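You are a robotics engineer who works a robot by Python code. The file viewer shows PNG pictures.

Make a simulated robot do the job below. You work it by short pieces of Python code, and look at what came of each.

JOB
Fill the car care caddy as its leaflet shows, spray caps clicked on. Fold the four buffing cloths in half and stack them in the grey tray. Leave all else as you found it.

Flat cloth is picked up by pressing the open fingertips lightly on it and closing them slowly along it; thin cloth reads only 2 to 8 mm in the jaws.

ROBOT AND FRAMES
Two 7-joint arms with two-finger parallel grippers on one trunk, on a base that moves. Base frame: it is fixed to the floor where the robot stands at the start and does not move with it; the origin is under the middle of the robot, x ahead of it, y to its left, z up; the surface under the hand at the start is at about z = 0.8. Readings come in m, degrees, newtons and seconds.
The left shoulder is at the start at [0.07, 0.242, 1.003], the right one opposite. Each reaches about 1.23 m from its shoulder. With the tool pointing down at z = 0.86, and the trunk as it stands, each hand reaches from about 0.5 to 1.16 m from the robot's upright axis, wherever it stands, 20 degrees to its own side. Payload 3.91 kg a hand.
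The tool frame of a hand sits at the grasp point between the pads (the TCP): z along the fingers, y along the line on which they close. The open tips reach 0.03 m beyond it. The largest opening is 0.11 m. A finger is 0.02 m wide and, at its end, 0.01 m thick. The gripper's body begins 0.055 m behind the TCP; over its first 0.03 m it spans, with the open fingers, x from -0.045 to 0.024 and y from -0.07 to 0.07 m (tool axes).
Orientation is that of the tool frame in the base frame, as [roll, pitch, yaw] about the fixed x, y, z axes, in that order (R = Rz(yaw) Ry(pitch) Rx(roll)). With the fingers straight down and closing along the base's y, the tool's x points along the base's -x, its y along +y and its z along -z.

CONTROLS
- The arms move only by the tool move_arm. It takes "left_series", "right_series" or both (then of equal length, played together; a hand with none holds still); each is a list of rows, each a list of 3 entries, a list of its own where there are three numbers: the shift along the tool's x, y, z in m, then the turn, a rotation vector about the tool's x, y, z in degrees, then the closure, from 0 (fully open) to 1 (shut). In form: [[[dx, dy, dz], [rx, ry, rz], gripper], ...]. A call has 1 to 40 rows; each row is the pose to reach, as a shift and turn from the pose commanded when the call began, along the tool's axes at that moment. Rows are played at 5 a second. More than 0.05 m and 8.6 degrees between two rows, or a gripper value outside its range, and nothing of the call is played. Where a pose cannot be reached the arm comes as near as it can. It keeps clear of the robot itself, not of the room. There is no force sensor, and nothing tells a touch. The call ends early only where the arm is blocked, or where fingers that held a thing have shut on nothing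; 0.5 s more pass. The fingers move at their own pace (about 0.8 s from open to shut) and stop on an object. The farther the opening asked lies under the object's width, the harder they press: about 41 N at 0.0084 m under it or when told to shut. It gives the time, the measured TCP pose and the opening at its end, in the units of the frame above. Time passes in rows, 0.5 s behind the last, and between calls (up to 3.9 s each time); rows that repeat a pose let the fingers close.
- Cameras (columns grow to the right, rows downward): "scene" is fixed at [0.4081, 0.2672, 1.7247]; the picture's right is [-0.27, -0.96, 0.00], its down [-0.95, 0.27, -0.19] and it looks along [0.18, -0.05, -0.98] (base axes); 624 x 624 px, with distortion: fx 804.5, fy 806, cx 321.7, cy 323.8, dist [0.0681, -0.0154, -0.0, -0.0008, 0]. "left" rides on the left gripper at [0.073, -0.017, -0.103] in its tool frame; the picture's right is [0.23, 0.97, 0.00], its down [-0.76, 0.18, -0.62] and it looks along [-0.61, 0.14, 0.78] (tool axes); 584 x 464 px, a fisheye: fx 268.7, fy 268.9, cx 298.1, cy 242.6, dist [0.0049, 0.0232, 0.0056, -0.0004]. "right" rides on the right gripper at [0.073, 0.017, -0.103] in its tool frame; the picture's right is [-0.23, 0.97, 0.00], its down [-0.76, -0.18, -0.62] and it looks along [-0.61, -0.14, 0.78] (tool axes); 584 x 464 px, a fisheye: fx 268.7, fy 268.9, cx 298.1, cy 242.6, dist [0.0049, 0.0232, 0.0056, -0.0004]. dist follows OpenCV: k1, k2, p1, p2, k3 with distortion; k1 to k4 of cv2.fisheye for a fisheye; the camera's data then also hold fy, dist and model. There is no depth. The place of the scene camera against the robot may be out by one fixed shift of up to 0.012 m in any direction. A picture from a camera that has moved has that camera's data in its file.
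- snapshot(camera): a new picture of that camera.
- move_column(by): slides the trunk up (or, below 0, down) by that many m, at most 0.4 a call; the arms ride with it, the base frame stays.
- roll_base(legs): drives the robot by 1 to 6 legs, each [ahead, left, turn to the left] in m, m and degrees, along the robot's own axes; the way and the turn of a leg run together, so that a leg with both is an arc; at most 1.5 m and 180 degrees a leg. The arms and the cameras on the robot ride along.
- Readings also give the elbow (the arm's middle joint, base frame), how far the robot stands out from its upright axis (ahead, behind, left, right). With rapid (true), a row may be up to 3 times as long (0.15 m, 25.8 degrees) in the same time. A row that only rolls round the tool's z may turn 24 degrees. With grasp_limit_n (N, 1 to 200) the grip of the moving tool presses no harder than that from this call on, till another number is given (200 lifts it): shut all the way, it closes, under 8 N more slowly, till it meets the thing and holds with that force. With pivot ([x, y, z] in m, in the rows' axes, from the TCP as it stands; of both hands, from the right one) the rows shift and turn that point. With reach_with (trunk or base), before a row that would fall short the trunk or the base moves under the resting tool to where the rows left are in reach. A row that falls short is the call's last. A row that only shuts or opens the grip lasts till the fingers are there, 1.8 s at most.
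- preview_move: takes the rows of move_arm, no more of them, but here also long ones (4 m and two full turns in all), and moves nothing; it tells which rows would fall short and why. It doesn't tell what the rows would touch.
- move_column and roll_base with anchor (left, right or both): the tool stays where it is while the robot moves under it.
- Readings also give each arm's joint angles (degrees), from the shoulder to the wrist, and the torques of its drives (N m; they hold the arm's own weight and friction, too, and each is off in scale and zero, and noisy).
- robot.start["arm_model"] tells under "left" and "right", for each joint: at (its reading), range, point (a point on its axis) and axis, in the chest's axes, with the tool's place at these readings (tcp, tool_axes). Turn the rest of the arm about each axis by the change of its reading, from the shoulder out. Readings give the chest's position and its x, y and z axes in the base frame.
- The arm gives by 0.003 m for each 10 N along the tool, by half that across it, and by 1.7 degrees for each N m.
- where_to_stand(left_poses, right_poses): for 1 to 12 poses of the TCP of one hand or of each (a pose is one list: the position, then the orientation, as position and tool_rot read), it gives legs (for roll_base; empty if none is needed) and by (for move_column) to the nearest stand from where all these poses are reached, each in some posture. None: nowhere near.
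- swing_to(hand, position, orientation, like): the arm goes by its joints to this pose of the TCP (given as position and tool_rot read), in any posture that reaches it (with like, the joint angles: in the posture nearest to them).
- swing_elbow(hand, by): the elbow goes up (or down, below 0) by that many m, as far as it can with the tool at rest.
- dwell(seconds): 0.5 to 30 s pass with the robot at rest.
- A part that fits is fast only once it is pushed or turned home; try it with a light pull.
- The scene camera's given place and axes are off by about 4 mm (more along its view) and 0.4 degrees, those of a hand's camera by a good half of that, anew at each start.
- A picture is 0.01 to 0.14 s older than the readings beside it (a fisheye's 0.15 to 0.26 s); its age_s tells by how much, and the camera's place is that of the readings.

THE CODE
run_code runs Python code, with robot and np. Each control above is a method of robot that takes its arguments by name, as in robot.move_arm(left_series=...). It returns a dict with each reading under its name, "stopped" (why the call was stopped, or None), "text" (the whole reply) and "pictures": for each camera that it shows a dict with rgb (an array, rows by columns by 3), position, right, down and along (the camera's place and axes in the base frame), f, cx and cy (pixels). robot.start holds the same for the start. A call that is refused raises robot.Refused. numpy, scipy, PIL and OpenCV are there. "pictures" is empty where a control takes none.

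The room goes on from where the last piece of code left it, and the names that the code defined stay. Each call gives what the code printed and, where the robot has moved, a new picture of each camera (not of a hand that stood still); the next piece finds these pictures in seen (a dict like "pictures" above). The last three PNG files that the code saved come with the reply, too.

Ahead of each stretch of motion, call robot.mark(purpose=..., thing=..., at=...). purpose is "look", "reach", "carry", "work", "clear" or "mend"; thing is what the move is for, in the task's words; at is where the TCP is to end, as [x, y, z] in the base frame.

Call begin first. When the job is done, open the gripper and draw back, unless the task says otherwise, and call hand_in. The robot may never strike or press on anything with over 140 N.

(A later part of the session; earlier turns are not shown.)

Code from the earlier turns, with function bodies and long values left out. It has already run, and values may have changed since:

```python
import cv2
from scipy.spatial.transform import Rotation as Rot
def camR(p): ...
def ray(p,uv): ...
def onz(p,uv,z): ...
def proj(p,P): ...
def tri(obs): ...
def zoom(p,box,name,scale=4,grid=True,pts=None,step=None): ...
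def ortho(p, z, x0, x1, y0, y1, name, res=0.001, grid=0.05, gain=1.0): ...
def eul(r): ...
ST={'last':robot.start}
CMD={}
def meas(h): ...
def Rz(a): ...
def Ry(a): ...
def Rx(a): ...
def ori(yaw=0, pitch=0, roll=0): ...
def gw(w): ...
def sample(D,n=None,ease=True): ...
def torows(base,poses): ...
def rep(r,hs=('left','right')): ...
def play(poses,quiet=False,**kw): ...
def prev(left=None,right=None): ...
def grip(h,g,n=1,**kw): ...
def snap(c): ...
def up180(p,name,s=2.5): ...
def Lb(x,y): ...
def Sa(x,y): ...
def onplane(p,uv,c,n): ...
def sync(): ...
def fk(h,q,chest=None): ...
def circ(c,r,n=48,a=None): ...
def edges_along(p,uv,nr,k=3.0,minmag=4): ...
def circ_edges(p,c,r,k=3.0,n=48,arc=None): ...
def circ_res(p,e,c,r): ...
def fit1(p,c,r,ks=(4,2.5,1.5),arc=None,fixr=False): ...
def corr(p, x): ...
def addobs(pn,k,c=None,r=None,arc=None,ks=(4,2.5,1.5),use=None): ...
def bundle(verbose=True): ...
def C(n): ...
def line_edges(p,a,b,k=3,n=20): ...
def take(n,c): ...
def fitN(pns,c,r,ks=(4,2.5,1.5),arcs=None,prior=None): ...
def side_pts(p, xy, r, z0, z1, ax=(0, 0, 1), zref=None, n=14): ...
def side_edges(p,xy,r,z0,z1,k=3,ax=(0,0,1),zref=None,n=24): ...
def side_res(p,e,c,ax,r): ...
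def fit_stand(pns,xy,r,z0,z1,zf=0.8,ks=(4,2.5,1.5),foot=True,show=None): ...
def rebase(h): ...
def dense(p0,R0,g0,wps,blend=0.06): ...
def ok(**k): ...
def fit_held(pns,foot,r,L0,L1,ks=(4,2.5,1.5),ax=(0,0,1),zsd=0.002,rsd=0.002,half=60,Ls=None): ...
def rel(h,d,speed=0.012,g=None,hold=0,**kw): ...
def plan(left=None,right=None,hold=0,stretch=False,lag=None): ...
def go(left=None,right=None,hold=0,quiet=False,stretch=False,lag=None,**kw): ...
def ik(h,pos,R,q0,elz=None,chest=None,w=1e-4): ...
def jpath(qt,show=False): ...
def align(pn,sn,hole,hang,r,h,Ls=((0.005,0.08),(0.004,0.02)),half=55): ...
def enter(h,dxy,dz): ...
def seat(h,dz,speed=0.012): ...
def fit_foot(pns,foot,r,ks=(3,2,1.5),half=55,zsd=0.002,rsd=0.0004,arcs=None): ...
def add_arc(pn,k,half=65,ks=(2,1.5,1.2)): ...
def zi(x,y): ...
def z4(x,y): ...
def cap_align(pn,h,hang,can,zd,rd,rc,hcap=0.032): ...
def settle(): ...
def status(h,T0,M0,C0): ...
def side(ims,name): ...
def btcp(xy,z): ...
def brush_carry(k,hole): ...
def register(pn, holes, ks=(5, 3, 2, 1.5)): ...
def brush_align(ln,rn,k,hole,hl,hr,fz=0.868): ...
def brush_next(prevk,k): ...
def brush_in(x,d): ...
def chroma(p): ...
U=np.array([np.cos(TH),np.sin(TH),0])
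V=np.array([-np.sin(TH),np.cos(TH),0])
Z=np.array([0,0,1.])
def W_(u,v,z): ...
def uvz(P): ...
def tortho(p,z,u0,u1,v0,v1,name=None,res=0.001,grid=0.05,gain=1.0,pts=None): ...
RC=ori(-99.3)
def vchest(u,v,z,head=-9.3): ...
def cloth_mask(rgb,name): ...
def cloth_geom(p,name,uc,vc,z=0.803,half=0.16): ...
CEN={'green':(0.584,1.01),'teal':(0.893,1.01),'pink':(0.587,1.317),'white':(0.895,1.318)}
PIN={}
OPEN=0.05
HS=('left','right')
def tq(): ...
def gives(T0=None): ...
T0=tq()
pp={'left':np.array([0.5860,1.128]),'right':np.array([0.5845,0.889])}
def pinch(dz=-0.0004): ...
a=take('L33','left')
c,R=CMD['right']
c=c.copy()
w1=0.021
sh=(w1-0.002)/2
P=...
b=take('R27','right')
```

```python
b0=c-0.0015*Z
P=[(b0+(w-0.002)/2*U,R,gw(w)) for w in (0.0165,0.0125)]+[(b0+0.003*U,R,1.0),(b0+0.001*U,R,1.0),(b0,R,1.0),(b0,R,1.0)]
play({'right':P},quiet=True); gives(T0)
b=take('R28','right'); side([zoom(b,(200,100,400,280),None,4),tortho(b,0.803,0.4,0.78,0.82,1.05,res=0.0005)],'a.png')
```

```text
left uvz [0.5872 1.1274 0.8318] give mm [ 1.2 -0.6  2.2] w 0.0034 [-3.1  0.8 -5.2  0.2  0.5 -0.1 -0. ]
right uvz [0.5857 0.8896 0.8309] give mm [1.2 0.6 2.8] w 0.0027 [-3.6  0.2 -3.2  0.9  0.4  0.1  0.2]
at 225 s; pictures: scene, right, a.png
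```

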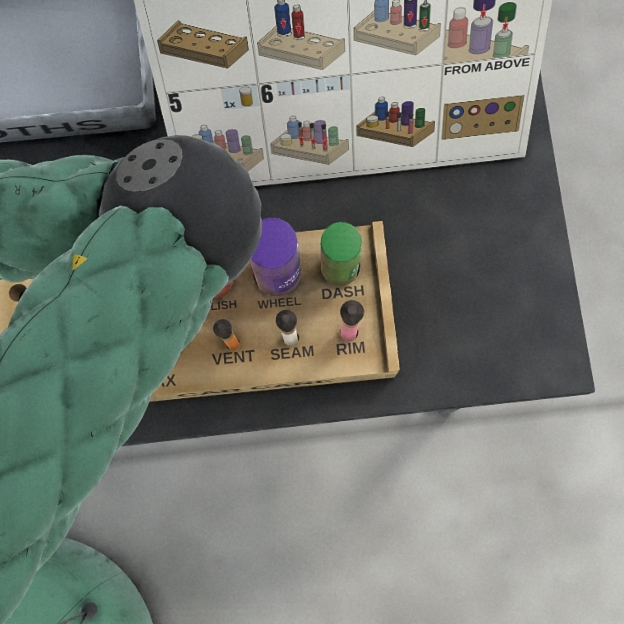

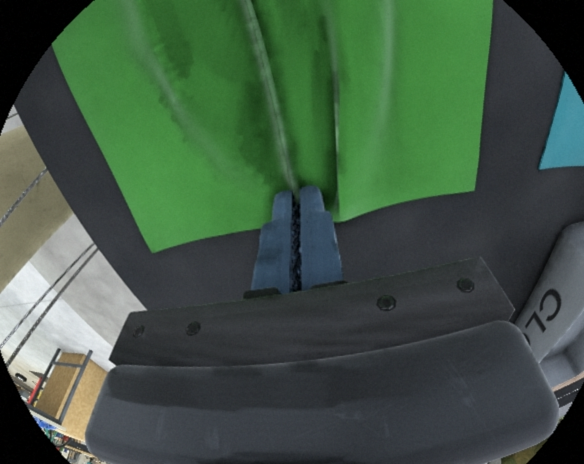

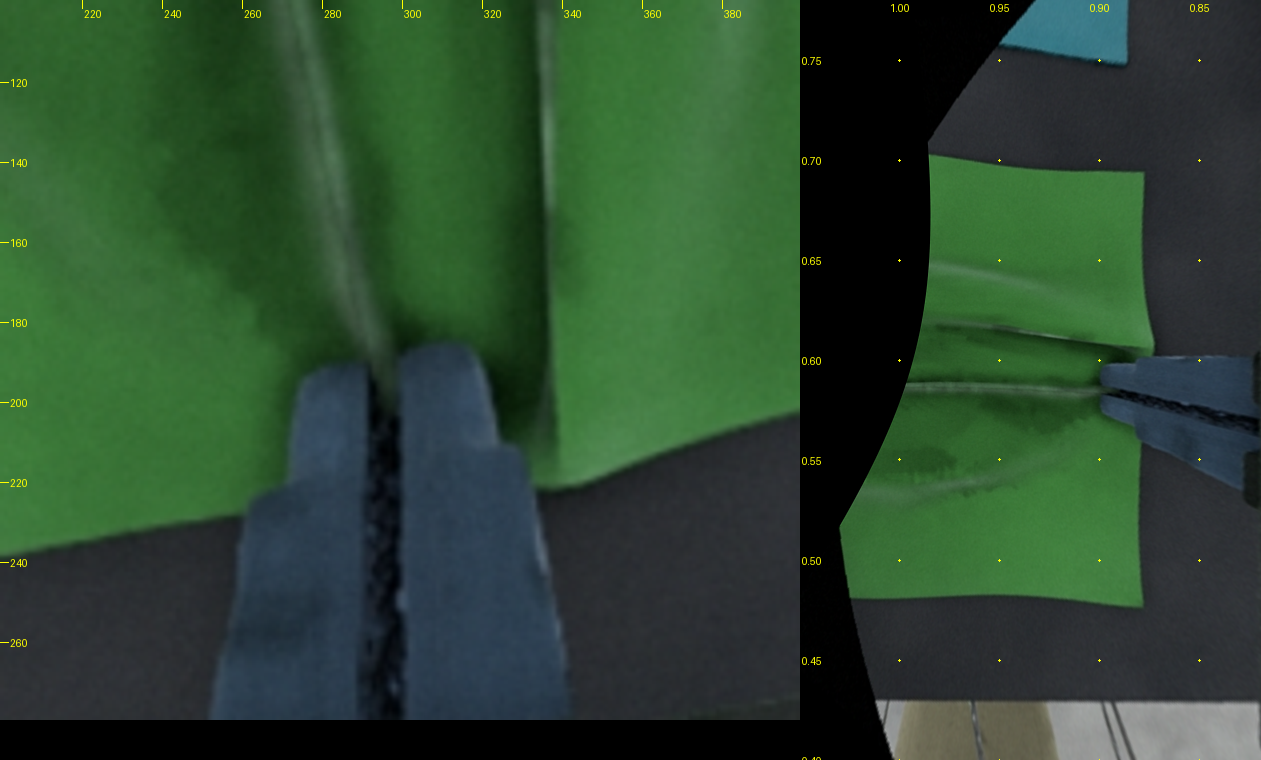

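```python
robot.mark(purpose="work",thing="fold the green cloth in half by lifting its middle line",at=W_(0.6,1.128,1.04).round(3).tolist())
go(**{h:[(CMD[h][0]+0.05*Z,None,None,0.015),(W_(0.60,uvz(CMD[h][0])[1],1.04),None,None,0.028)] for h in HS},stretch=True,quiet=True); settle()
gives(); rep(ST['last'])
a=take('L34','left'); b=take('R29','right'); side([zoom(a,(120,0,480,290),None,2.5),zoom(b,(120,0,480,290),None,2.5)],'a.png')
```

```text
left uvz [0.6    1.1276 1.04  ] give mm [-0.  -0.4  0. ] w 0.0034 
right uvz [0.5991 0.8892 1.0409] give mm [-0.9  0.2  0.9] w 0.0027 
left [0.7743, 1.0158, 1.04] [-180.0, 0.0, 80.5] w 0.0034 q [104.5, 51.2, -115.1, 134.4, 86.4, -73.8, -7.8] el [0.739, 1.497, 1.376]
right [0.7349, 0.7807, 1.0409] [180.0, -0.2, 80.7] w 0.0027 q [88.6, 40.0, -96.8, 130.7, -96.4, 84.6, 0.4] el [0.611, 0.296, 1.285]
at 229 s; pictures: scene, right, left, a.png
```

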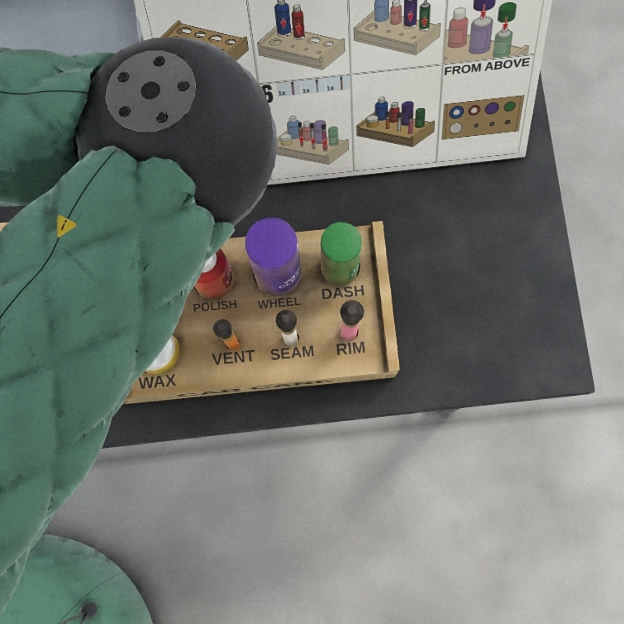

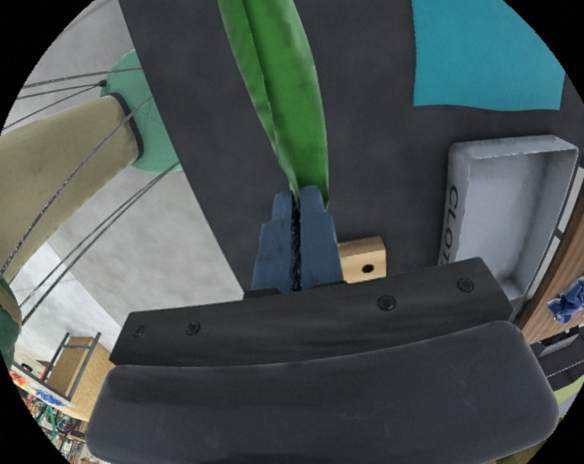

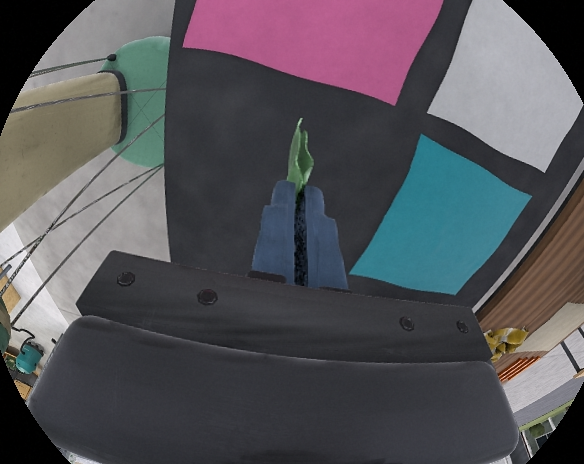

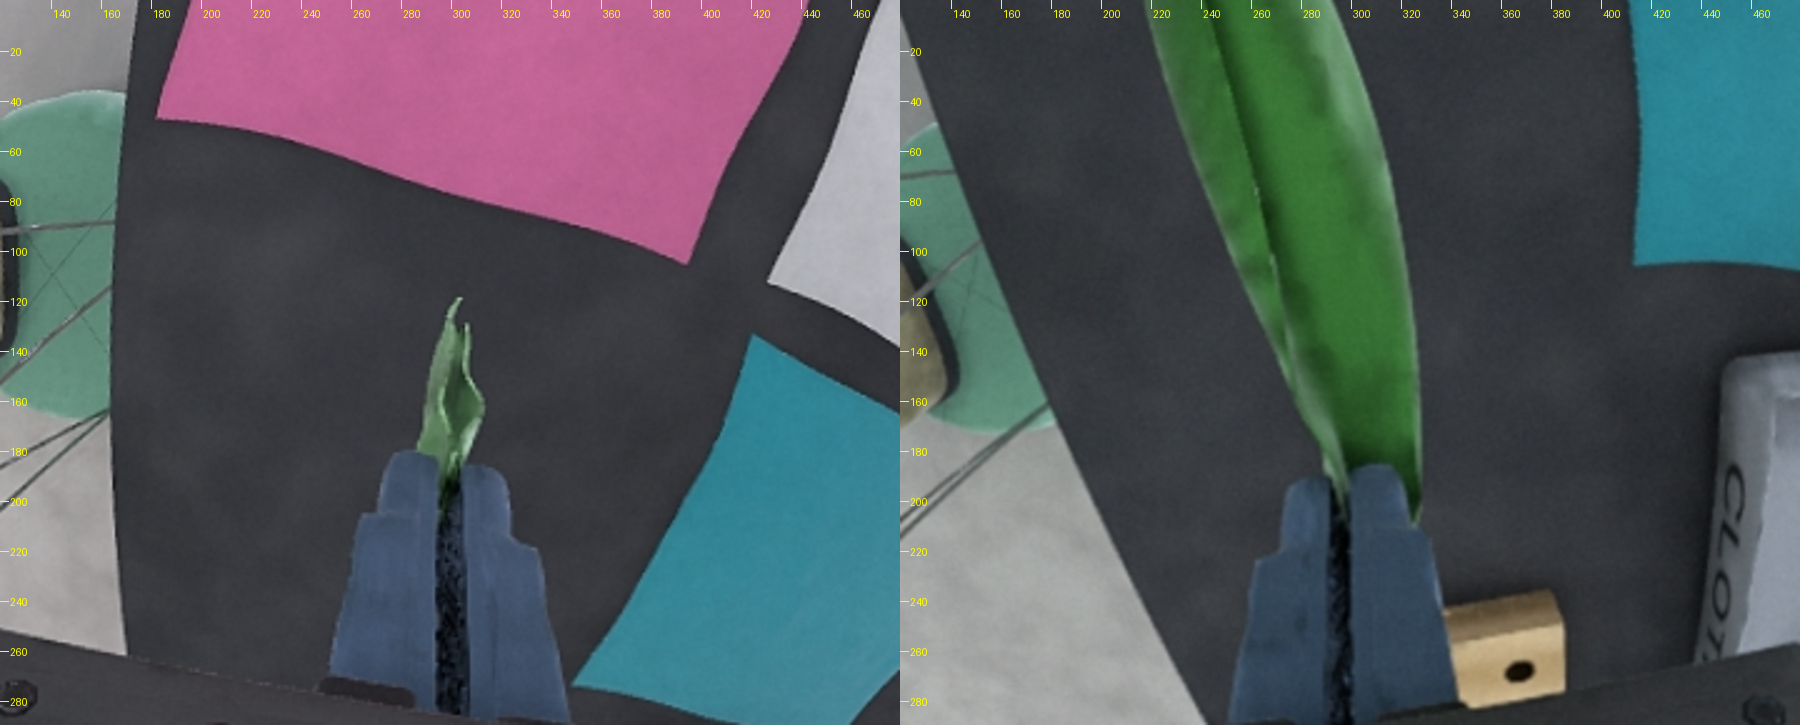

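```python
def lean(a): return Rot.from_rotvec(-np.radians(a)*V)*RC
def tip(u,v,z,a=0): 
    R=lean(a); return W_(u,v,z)-R.apply([0,0,0.03]),R
VT=0.657; ZF=0.804
def halves():
    return (uvz(CMD['left'][0])[1]-uvz(CMD['right'][0])[1])/2
SG={'left':1,'right':-1}
hw=halves(); print(hw)
def lay_path(h,hw,zf):
    v=VT+SG[h]*hw
    return [tip(u,v,zf+hh,a)+(None,sp,0.01) for u,hh,a,sp in ((0.957,0.107,0,0.02),(0.92,0.076,8,0.02),(0.89,0.045,20,0.018),(0.869,0.02,30,0.014))]
Wc={h:[tip(0.985,VT+SG[h]*hw,1.005)+(None,0.036,0.05),tip(0.992,VT+SG[h]*hw,ZF+0.131)+(None,0.02)] for h in HS}
if ok(**{h:Wc[h]+lay_path(h,hw,ZF) for h in HS}):
    robot.mark(purpose="carry",thing="folded green cloth into the grey tray",at=tip(0.869,VT+hw,ZF+0.02,30)[0].round(3).tolist())
    go(**Wc,stretch=True,quiet=True); settle(); gives(); rep(ST['last'])
    a=take('L35','left'); b=take('R30','right'); side([zoom(a,(100,0,480,290),None,2.3),zoom(b,(100,0,480,290),None,2.3)],'a.png')
    side([tortho(a,0.862,0.75,1.06,0.43,0.88,res=0.0006),tortho(b,0.862,0.75,1.06,0.43,0.88,res=0.0006)],'b.png')
```

```text
0.1195
every row is in reach
left uvz [0.9913 0.7729 0.9641] give mm [-0.7 -3.6 -0.9] w 0.0034 
right uvz [0.9908 0.5347 0.9653] give mm [-1.2 -2.8  0.3] w 0.0027 
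left [1.1032, 0.6025, 0.9641] [-180.0, -0.1, 80.5] w 0.0034 q [89.4, -0.7, -107.2, 54.3, 99.3, -75.2, -35.6] el [0.843, 1.029, 1.284]
right [1.0642, 0.3676, 0.9653] [179.9, -0.2, 80.7] w 0.0027 q [85.5, 45.3, -97.2, 72.4, -90.3, 78.4, -63.2] el [0.572, 0.263, 1.264]
at 234 s; pictures: scene, right, left, a.png, b.png
```

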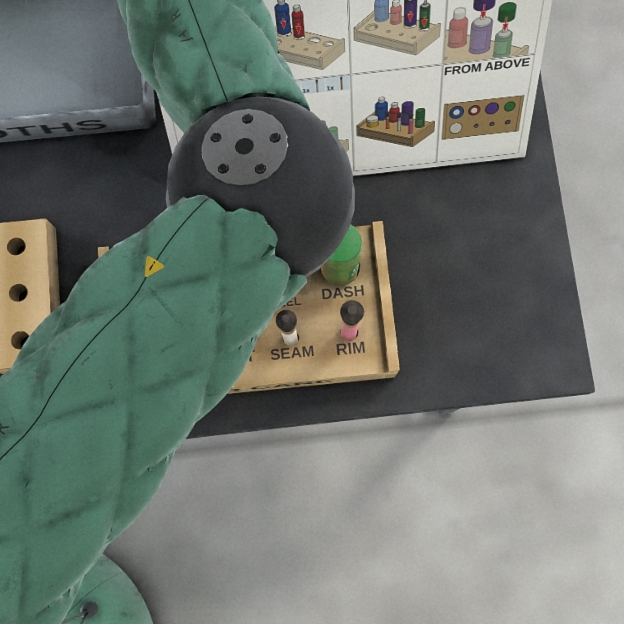

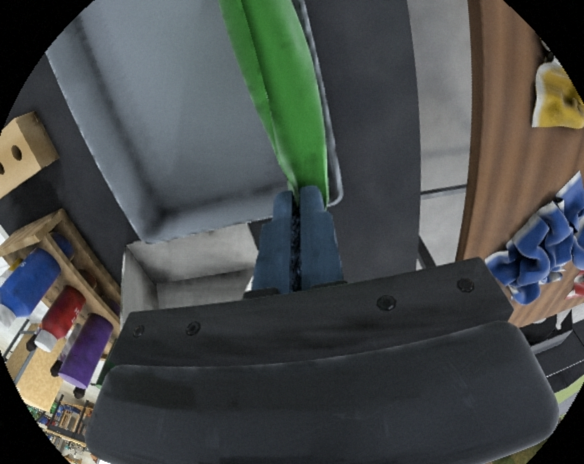

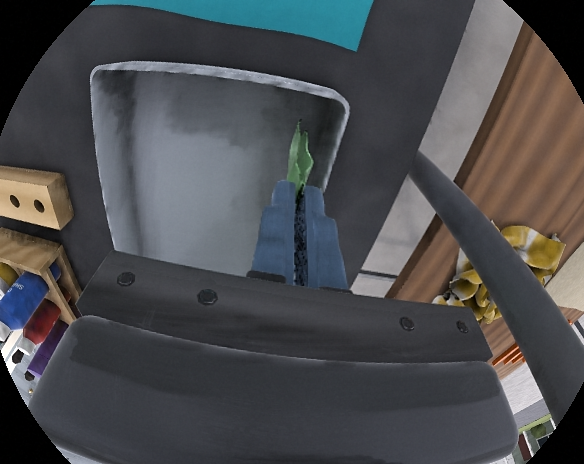

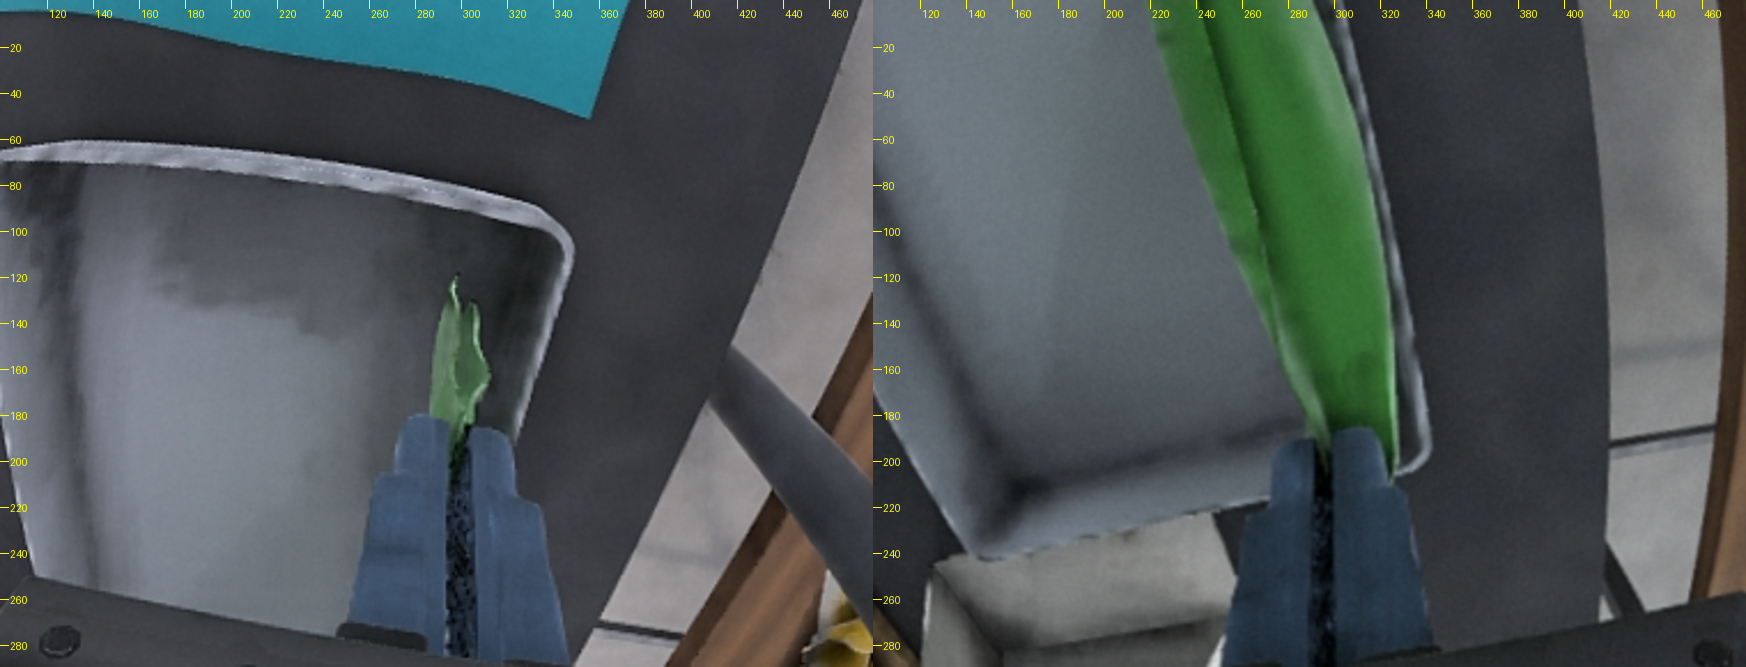

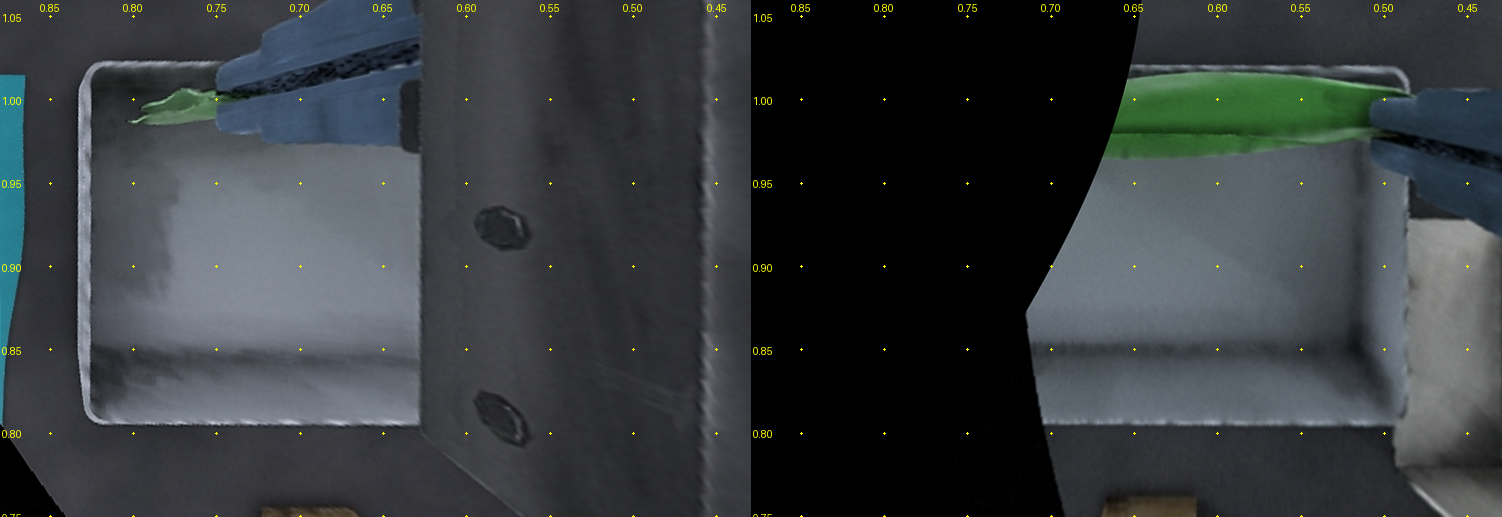

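```python
sync()
def lay_path(h,hw,zf):
    v=VT+SG[h]*hw
    return [tip(u,v,zf+hh,a)+(None,sp,0.01) for u,hh,a,sp in ((0.960,0.109,0,0.02),(0.925,0.077,8,0.02),(0.896,0.046,20,0.018),(0.875,0.02,30,0.014))]
go(**{h:lay_path(h,hw,ZF) for h in HS},stretch=True,quiet=True); settle(); gives(); rep(ST['last'])
a=take('L36','left'); b=take('R31','right'); side([zoom(a,(160,0,584,290),None,2.1),zoom(b,(160,0,584,290),None,2.1)],'a.png')
side([tortho(a,0.808,0.75,1.06,0.43,0.88,res=0.0006),tortho(b,0.808,0.75,1.06,0.43,0.88,res=0.0006)],'b.png')
```

```text
left uvz [0.8596 0.7763 0.8509] give mm [-0.4 -0.2  0.9] w 0.0034 
right uvz [0.8592 0.538  0.8508] give mm [-0.8  0.5  0.8] w 0.0027 
left [0.9738, 0.6272, 0.8509] [150.3, 0.2, 80.5] w 0.0034 q [91.6, 3.3, -123.2, 87.4, 57.7, -58.1, 12.7] el [0.852, 1.071, 1.294]
right [0.9349, 0.3921, 0.8508] [149.9, -0.1, 80.7] w 0.0027 q [74.0, 61.7, -99.6, 102.3, -130.8, 48.9, -32.3] el [0.427, 0.187, 1.214]
at 237 s; pictures: scene, right, left, a.png, b.png
```

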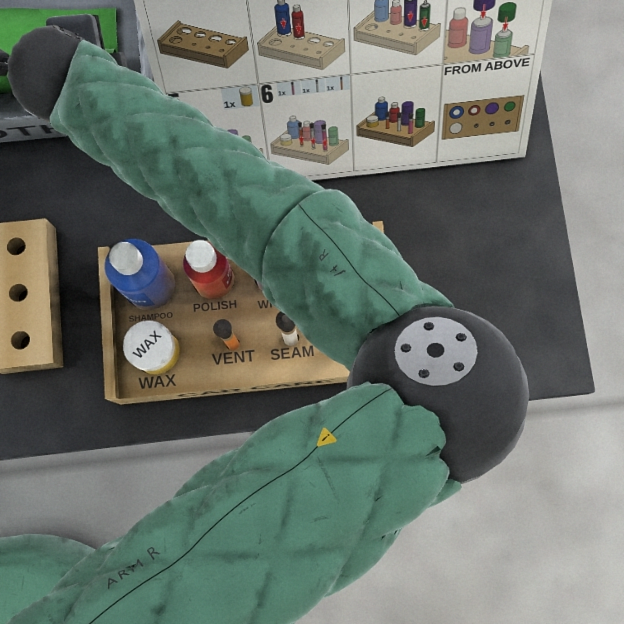

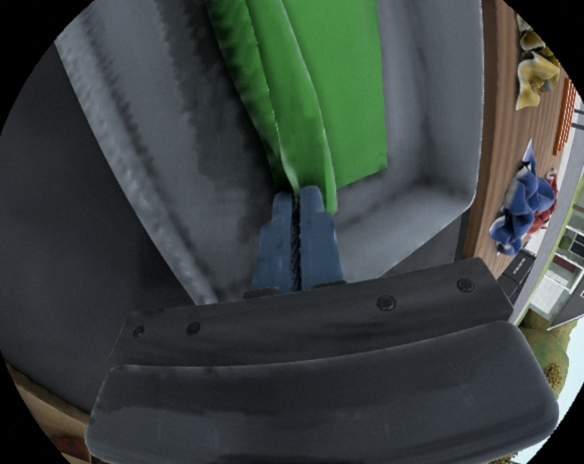

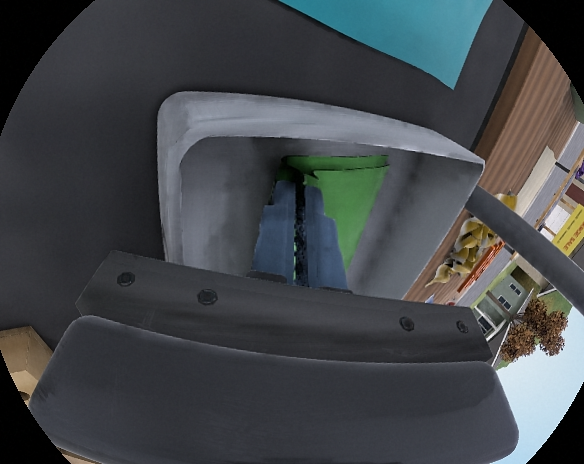

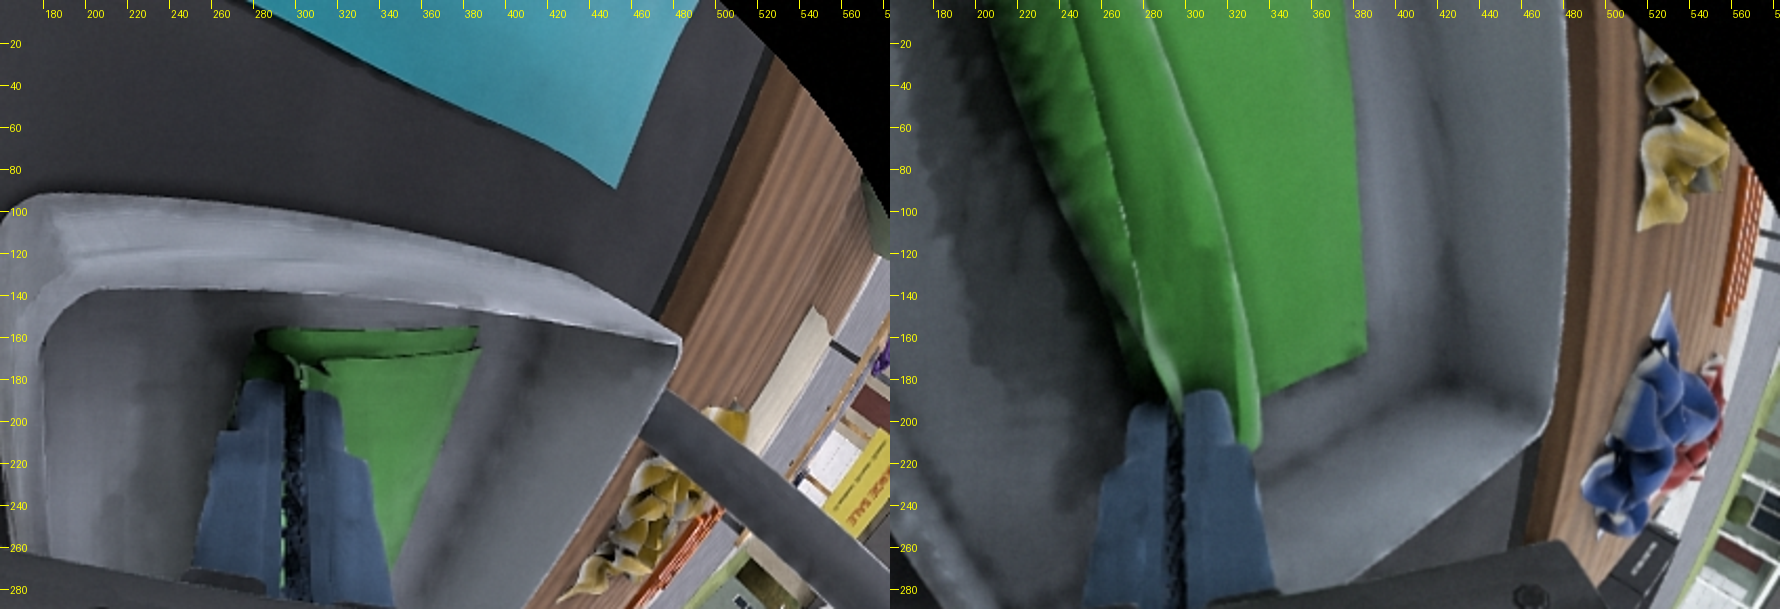

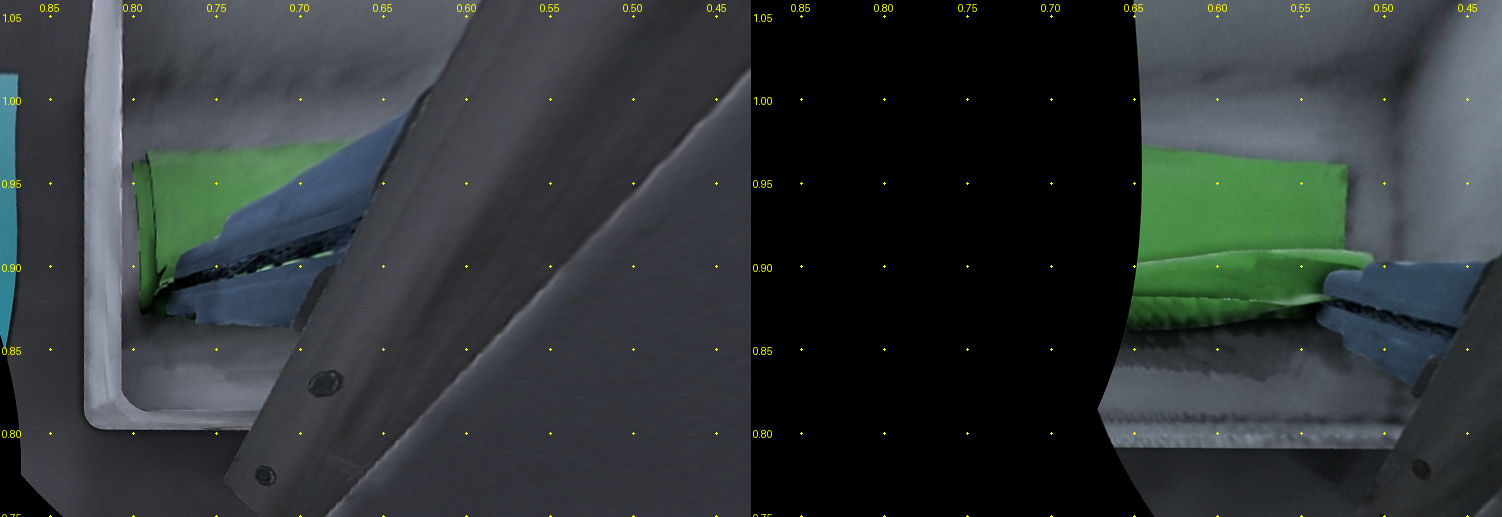

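```python
def release(name,up=0.13):
    robot.mark(purpose="clear",thing="folded %s cloth"%name,at=(CMD['left'][0]+up*Z).round(3).tolist())
    play({h:[(CMD[h][0],CMD[h][1],gw(0.022))]*2 for h in HS},quiet=True)
    Wr={}
    for h in HS:
        c,R=CMD[h]; za=R.apply([0,0,1])
        Wr[h]=[(c-0.04*za,None,None,0.015,0.015),(c-0.04*za+up*Z+0.05*U,RC,gw(OPEN),0.035)]
    go(**Wr,stretch=True,quiet=True); settle()
def traypics(ln,rn,z=0.81):
    a=take(ln,'left'); b=take(rn,'right'); side([zoom(a,(120,0,480,290),None,2.4),zoom(b,(120,0,480,290),None,2.4)],'a.png')
    side([tortho(a,z,0.75,1.06,0.43,0.88,res=0.0006),tortho(b,z,0.75,1.06,0.43,0.88,res=0.0006)],'b.png')
release('green'); gives(); traypics('L37','R32')
```

```text
left uvz [0.8896 0.7787 1.0152] give mm [-0.4  2.2  0.6] w 0.0498 
right uvz [0.8895 0.5394 1.0156] give mm [-0.5  1.9  1. ] w 0.0497
at 241 s; pictures: scene, right, left, a.png, b.png
```

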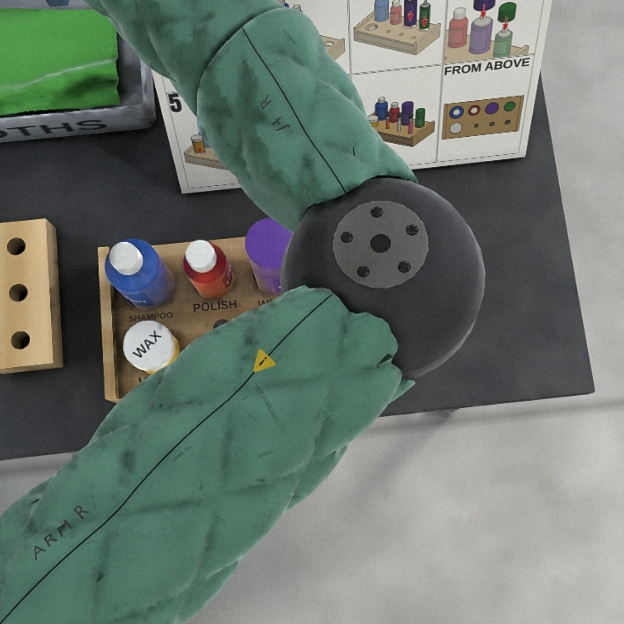

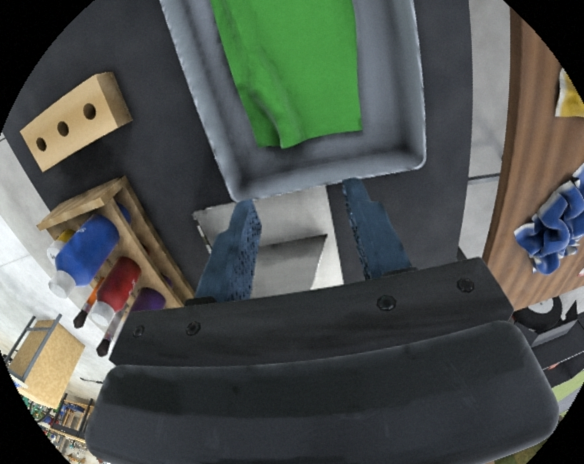

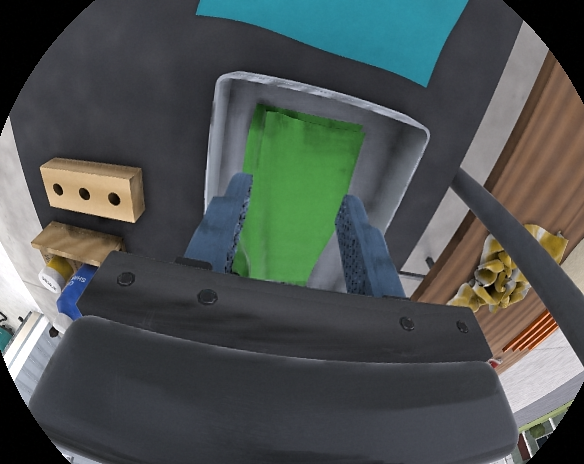

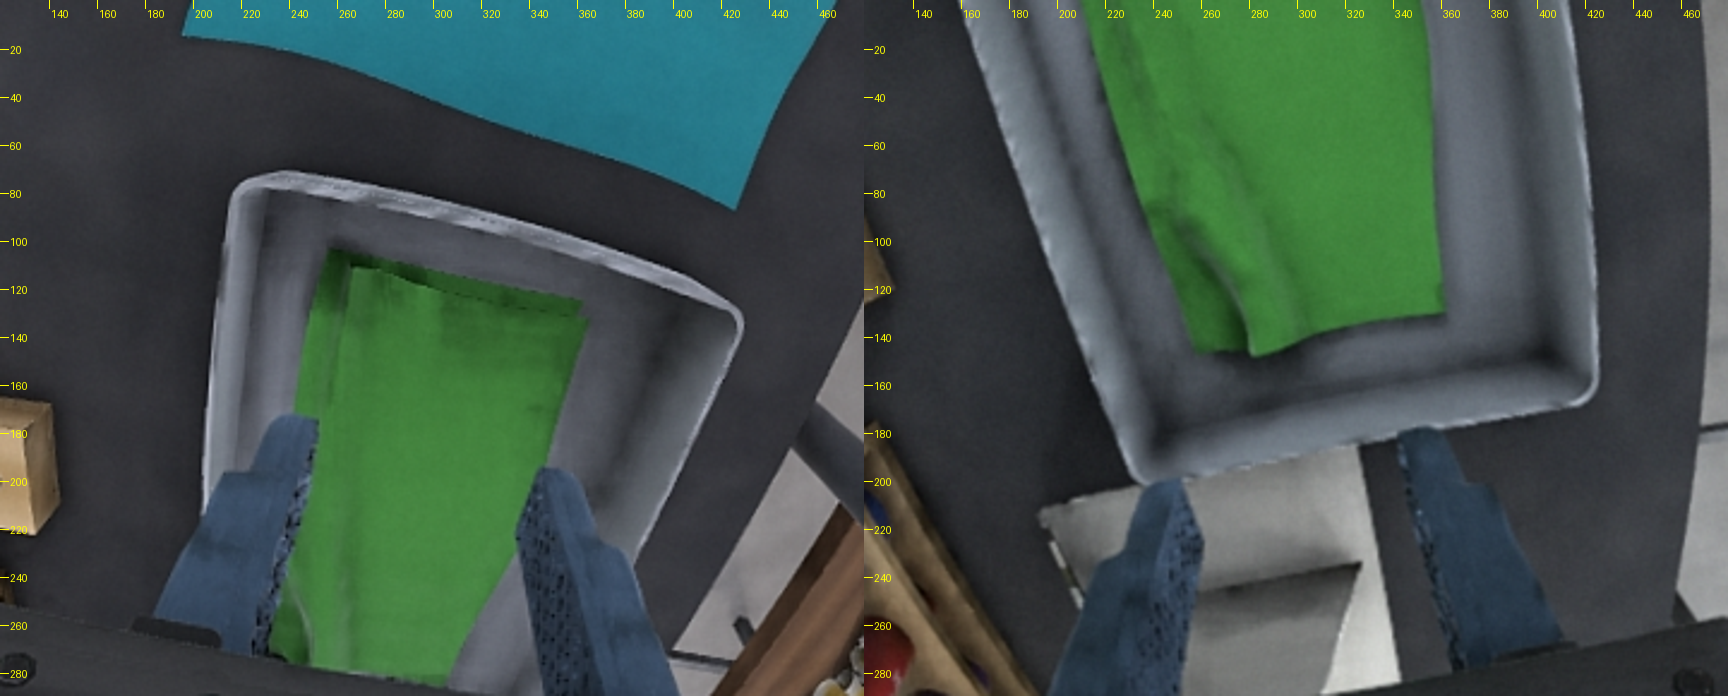

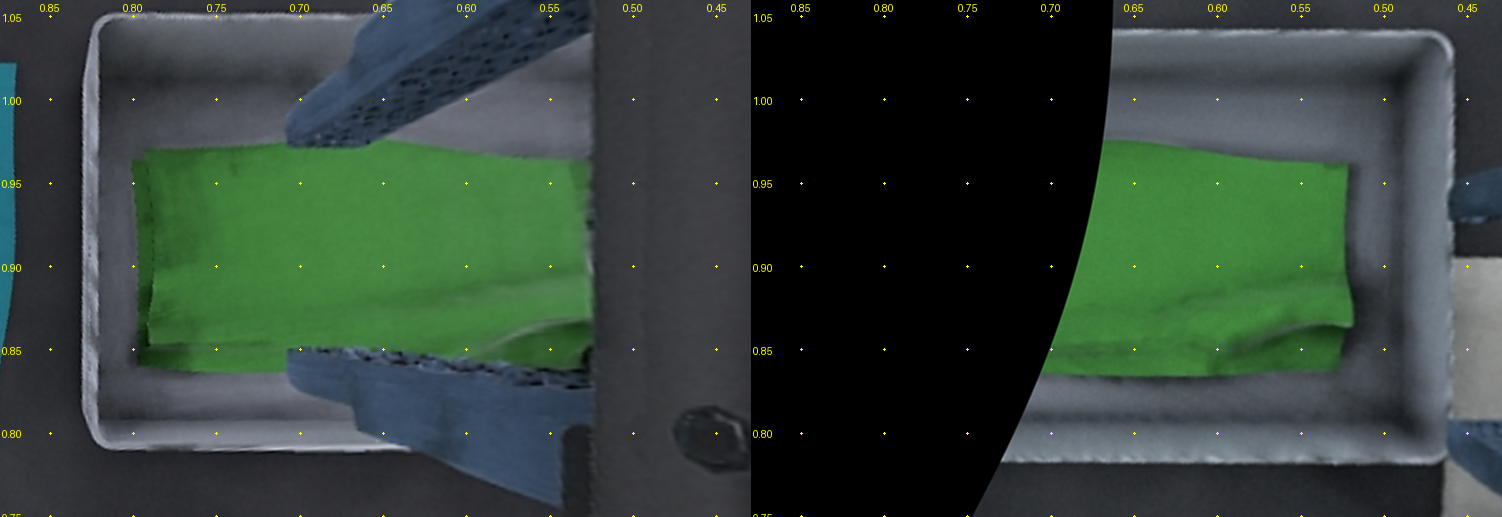

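```python
def approach(name,ln,rn,via=None):
    pl,pr=PIN[name]['left'],PIN[name]['right']; d=pl-pr; ang=np.degrees(np.arctan2(-d[0],d[1])); R=Rz(ang)*RC
    P={'left':pl,'right':pr}; sync()
    Wp={h:([(CMD[h][0]+via,None,None)] if via is not None else [])+[(W_(*P[h],0.965),R,gw(OPEN),0.042,0.05),(W_(*P[h],0.855),R,None,0.03)] for h in HS}
    if not ok(**Wp): return None
    robot.mark(purpose="reach",thing="%s buffing cloth, both ends of its middle line"%name,at=W_(*pl,0.83).round(3).tolist())
    go(**Wp,stretch=True,quiet=True); settle(); sync(); rep(ST['last']); gives()
    a=take(ln,'left'); b=take(rn,'right'); uc,vc=CEN[name]
    side([tortho(a,0.802,uc-0.17,uc+0.17,vc,vc+0.18,res=0.0004,pts=[pl,pr],grid=0.02),tortho(b,0.802,uc-0.17,uc+0.17,vc-0.18,vc,res=0.0004,pts=[pl,pr],grid=0.02)],'a.png')
    out={}
    for h,p in (('left',a),('right',b)):
        res=0.0005; v0=P[h][1]
        im=np.array(tortho(p,0.802,uc-0.15,uc+0.15,v0-0.004,v0+0.004,res=res,grid=0)); m=cloth_mask(im,name).mean(1)>0.5
        m=cv2.morphologyEx(m.astype(np.uint8)[:,None],cv2.MORPH_OPEN,np.ones((9,1),np.uint8))[:,0]
        i=np.nonzero(m)[0]; u1=uc+0.15-i.min()*res; u0=uc+0.15-i.max()*res
        print(h,'ends',round(u0,4),round(u1,4),'length',round(u1-u0,4),'mid',round((u0+u1)/2,4),'planned',P[h]); out[h]=np.array([(u0+u1)/2,v0])
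    return out,R
res=approach('teal','L38','R33')
```

```text
every row is in reach
left [1.073, 0.9655, 0.8539] [179.9, 0.2, 77.2] w 0.0498 q [89.4, 33.4, -116.7, 86.9, 90.5, -62.4, -39.2] el [0.827, 1.348, 1.281]
right [1.0189, 0.7292, 0.8535] [-179.7, 0.2, 76.9] w 0.0497 q [79.0, 27.6, -100.8, 85.7, -99.3, 73.5, -26.4] el [0.675, 0.387, 1.201]
left uvz [0.9029 1.1262 0.8539] give mm [0. 0. 0.] w 0.0498 
right uvz [0.8877 0.8843 0.8535] give mm [0. 0. 0.] w 0.0497 
left ends 0.7695 1.0405 length 0.271 mid 0.905 planned [0.9025 1.127 ]
right ends 0.792 1.0225 length 0.2305 mid 0.9072 planned [0.8875 0.885 ]
at 246 s; pictures: scene, right, left, a.png
```

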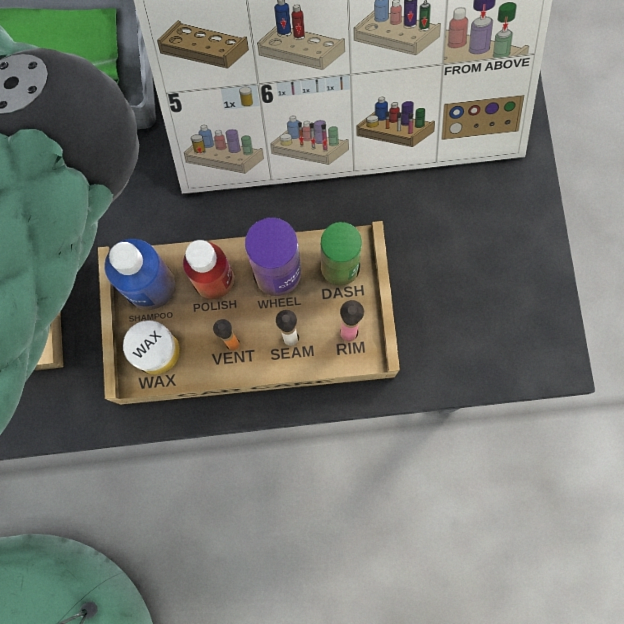

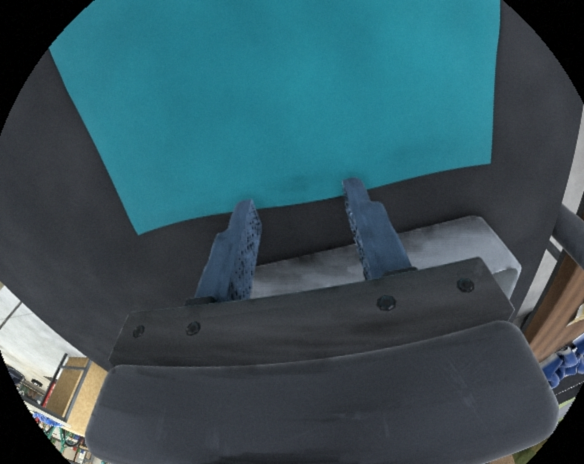

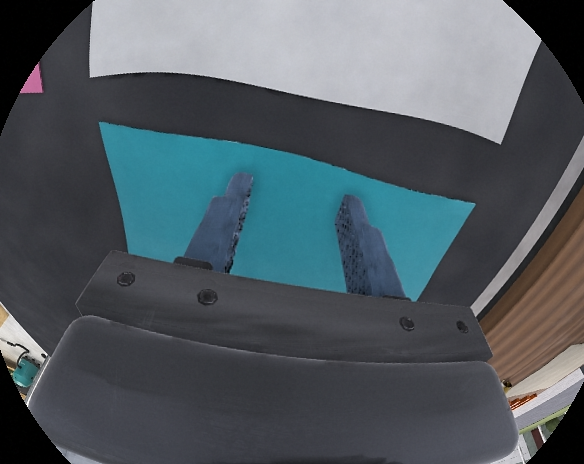

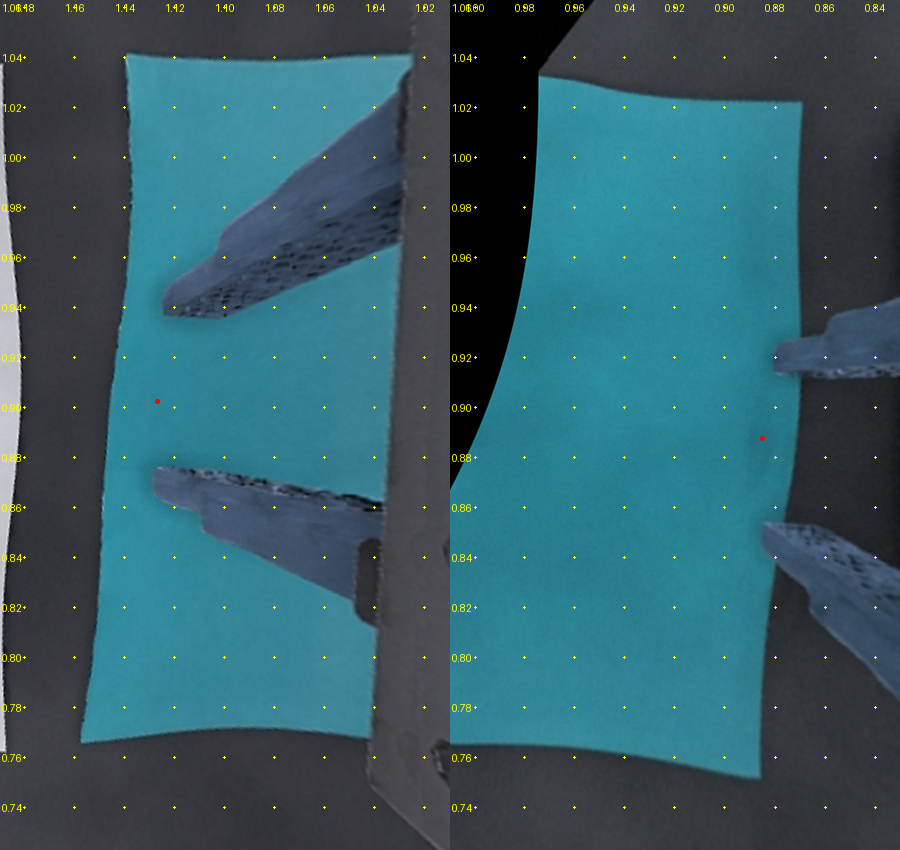

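```python
def press_pinch(name,pp,R,ln,rn):
    T0=tq(); zc={'left':0.8290,'right':0.8284}
    go(**{h:[(W_(*pp[h],0.840),R,None,0.016,0.0),(W_(*pp[h],zc[h]),R,None,0.005)] for h in HS},quiet=True); gives(T0)
    dz={h:float(np.clip((meas(h)[0][2]-CMD[h][0][2])-0.003,-0.0025,0.001)) for h in HS}; print(dz)
    robot.mark(purpose="work",thing="pinch the %s cloth along its middle line"%name,at=CMD['left'][0].round(3).tolist())
    ws=[OPEN]+list(np.linspace(0.044,0.014,6))+[0,0,0]
    play({h:[(CMD[h][0]+[0,0,dz[h]],CMD[h][1],gw(w)) for w in ws] for h in HS},quiet=True,grasp_limit_n=30); gives(T0)
    a=take(ln,'left'); b=take(rn,'right'); uc,vc=CEN[name]
    side([tortho(a,0.802,uc-0.15,uc+0.15,vc,vc+0.18,res=0.0004,pts=[pp['left']],grid=0.02),tortho(b,0.802,uc-0.15,uc+0.15,vc-0.18,vc,res=0.0004,pts=[pp['right']],grid=0.02)],'a.png')
press_pinch('teal',{'left':np.array([0.9042,1.126]),'right':np.array([0.888,0.890])},res[1],'L39','R34')
```

```text
left uvz [0.9039 1.1261 0.8312] give mm [-0.3  0.1  2.2] w 0.0498 [-2.9  1.3 -2.8 -0.9 -0.1 -0.1 -0.1]
right uvz [0.8878 0.8904 0.8306] give mm [-0.2  0.4  2.2] w 0.0496 [-2.2 -1.2 -1.5 -0.2  0.1  0.  -0.1]
{'left': -0.0007999999999999093, 'right': -0.0008000000000000203}
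left uvz [0.9053 1.1259 0.8314] give mm [ 1.1 -0.1  3.2] w 0.0034 [-5.1  1.5 -6.8  1.2  0.3 -0.5  0. ]
right uvz [0.8884 0.891  0.8307] give mm [0.4 1.  3.1] w 0.0032 [-4.8  1.8 -3.9 -0.3  0.   0.6  0. ]
at 251 s; pictures: scene, right, left, a.png
```

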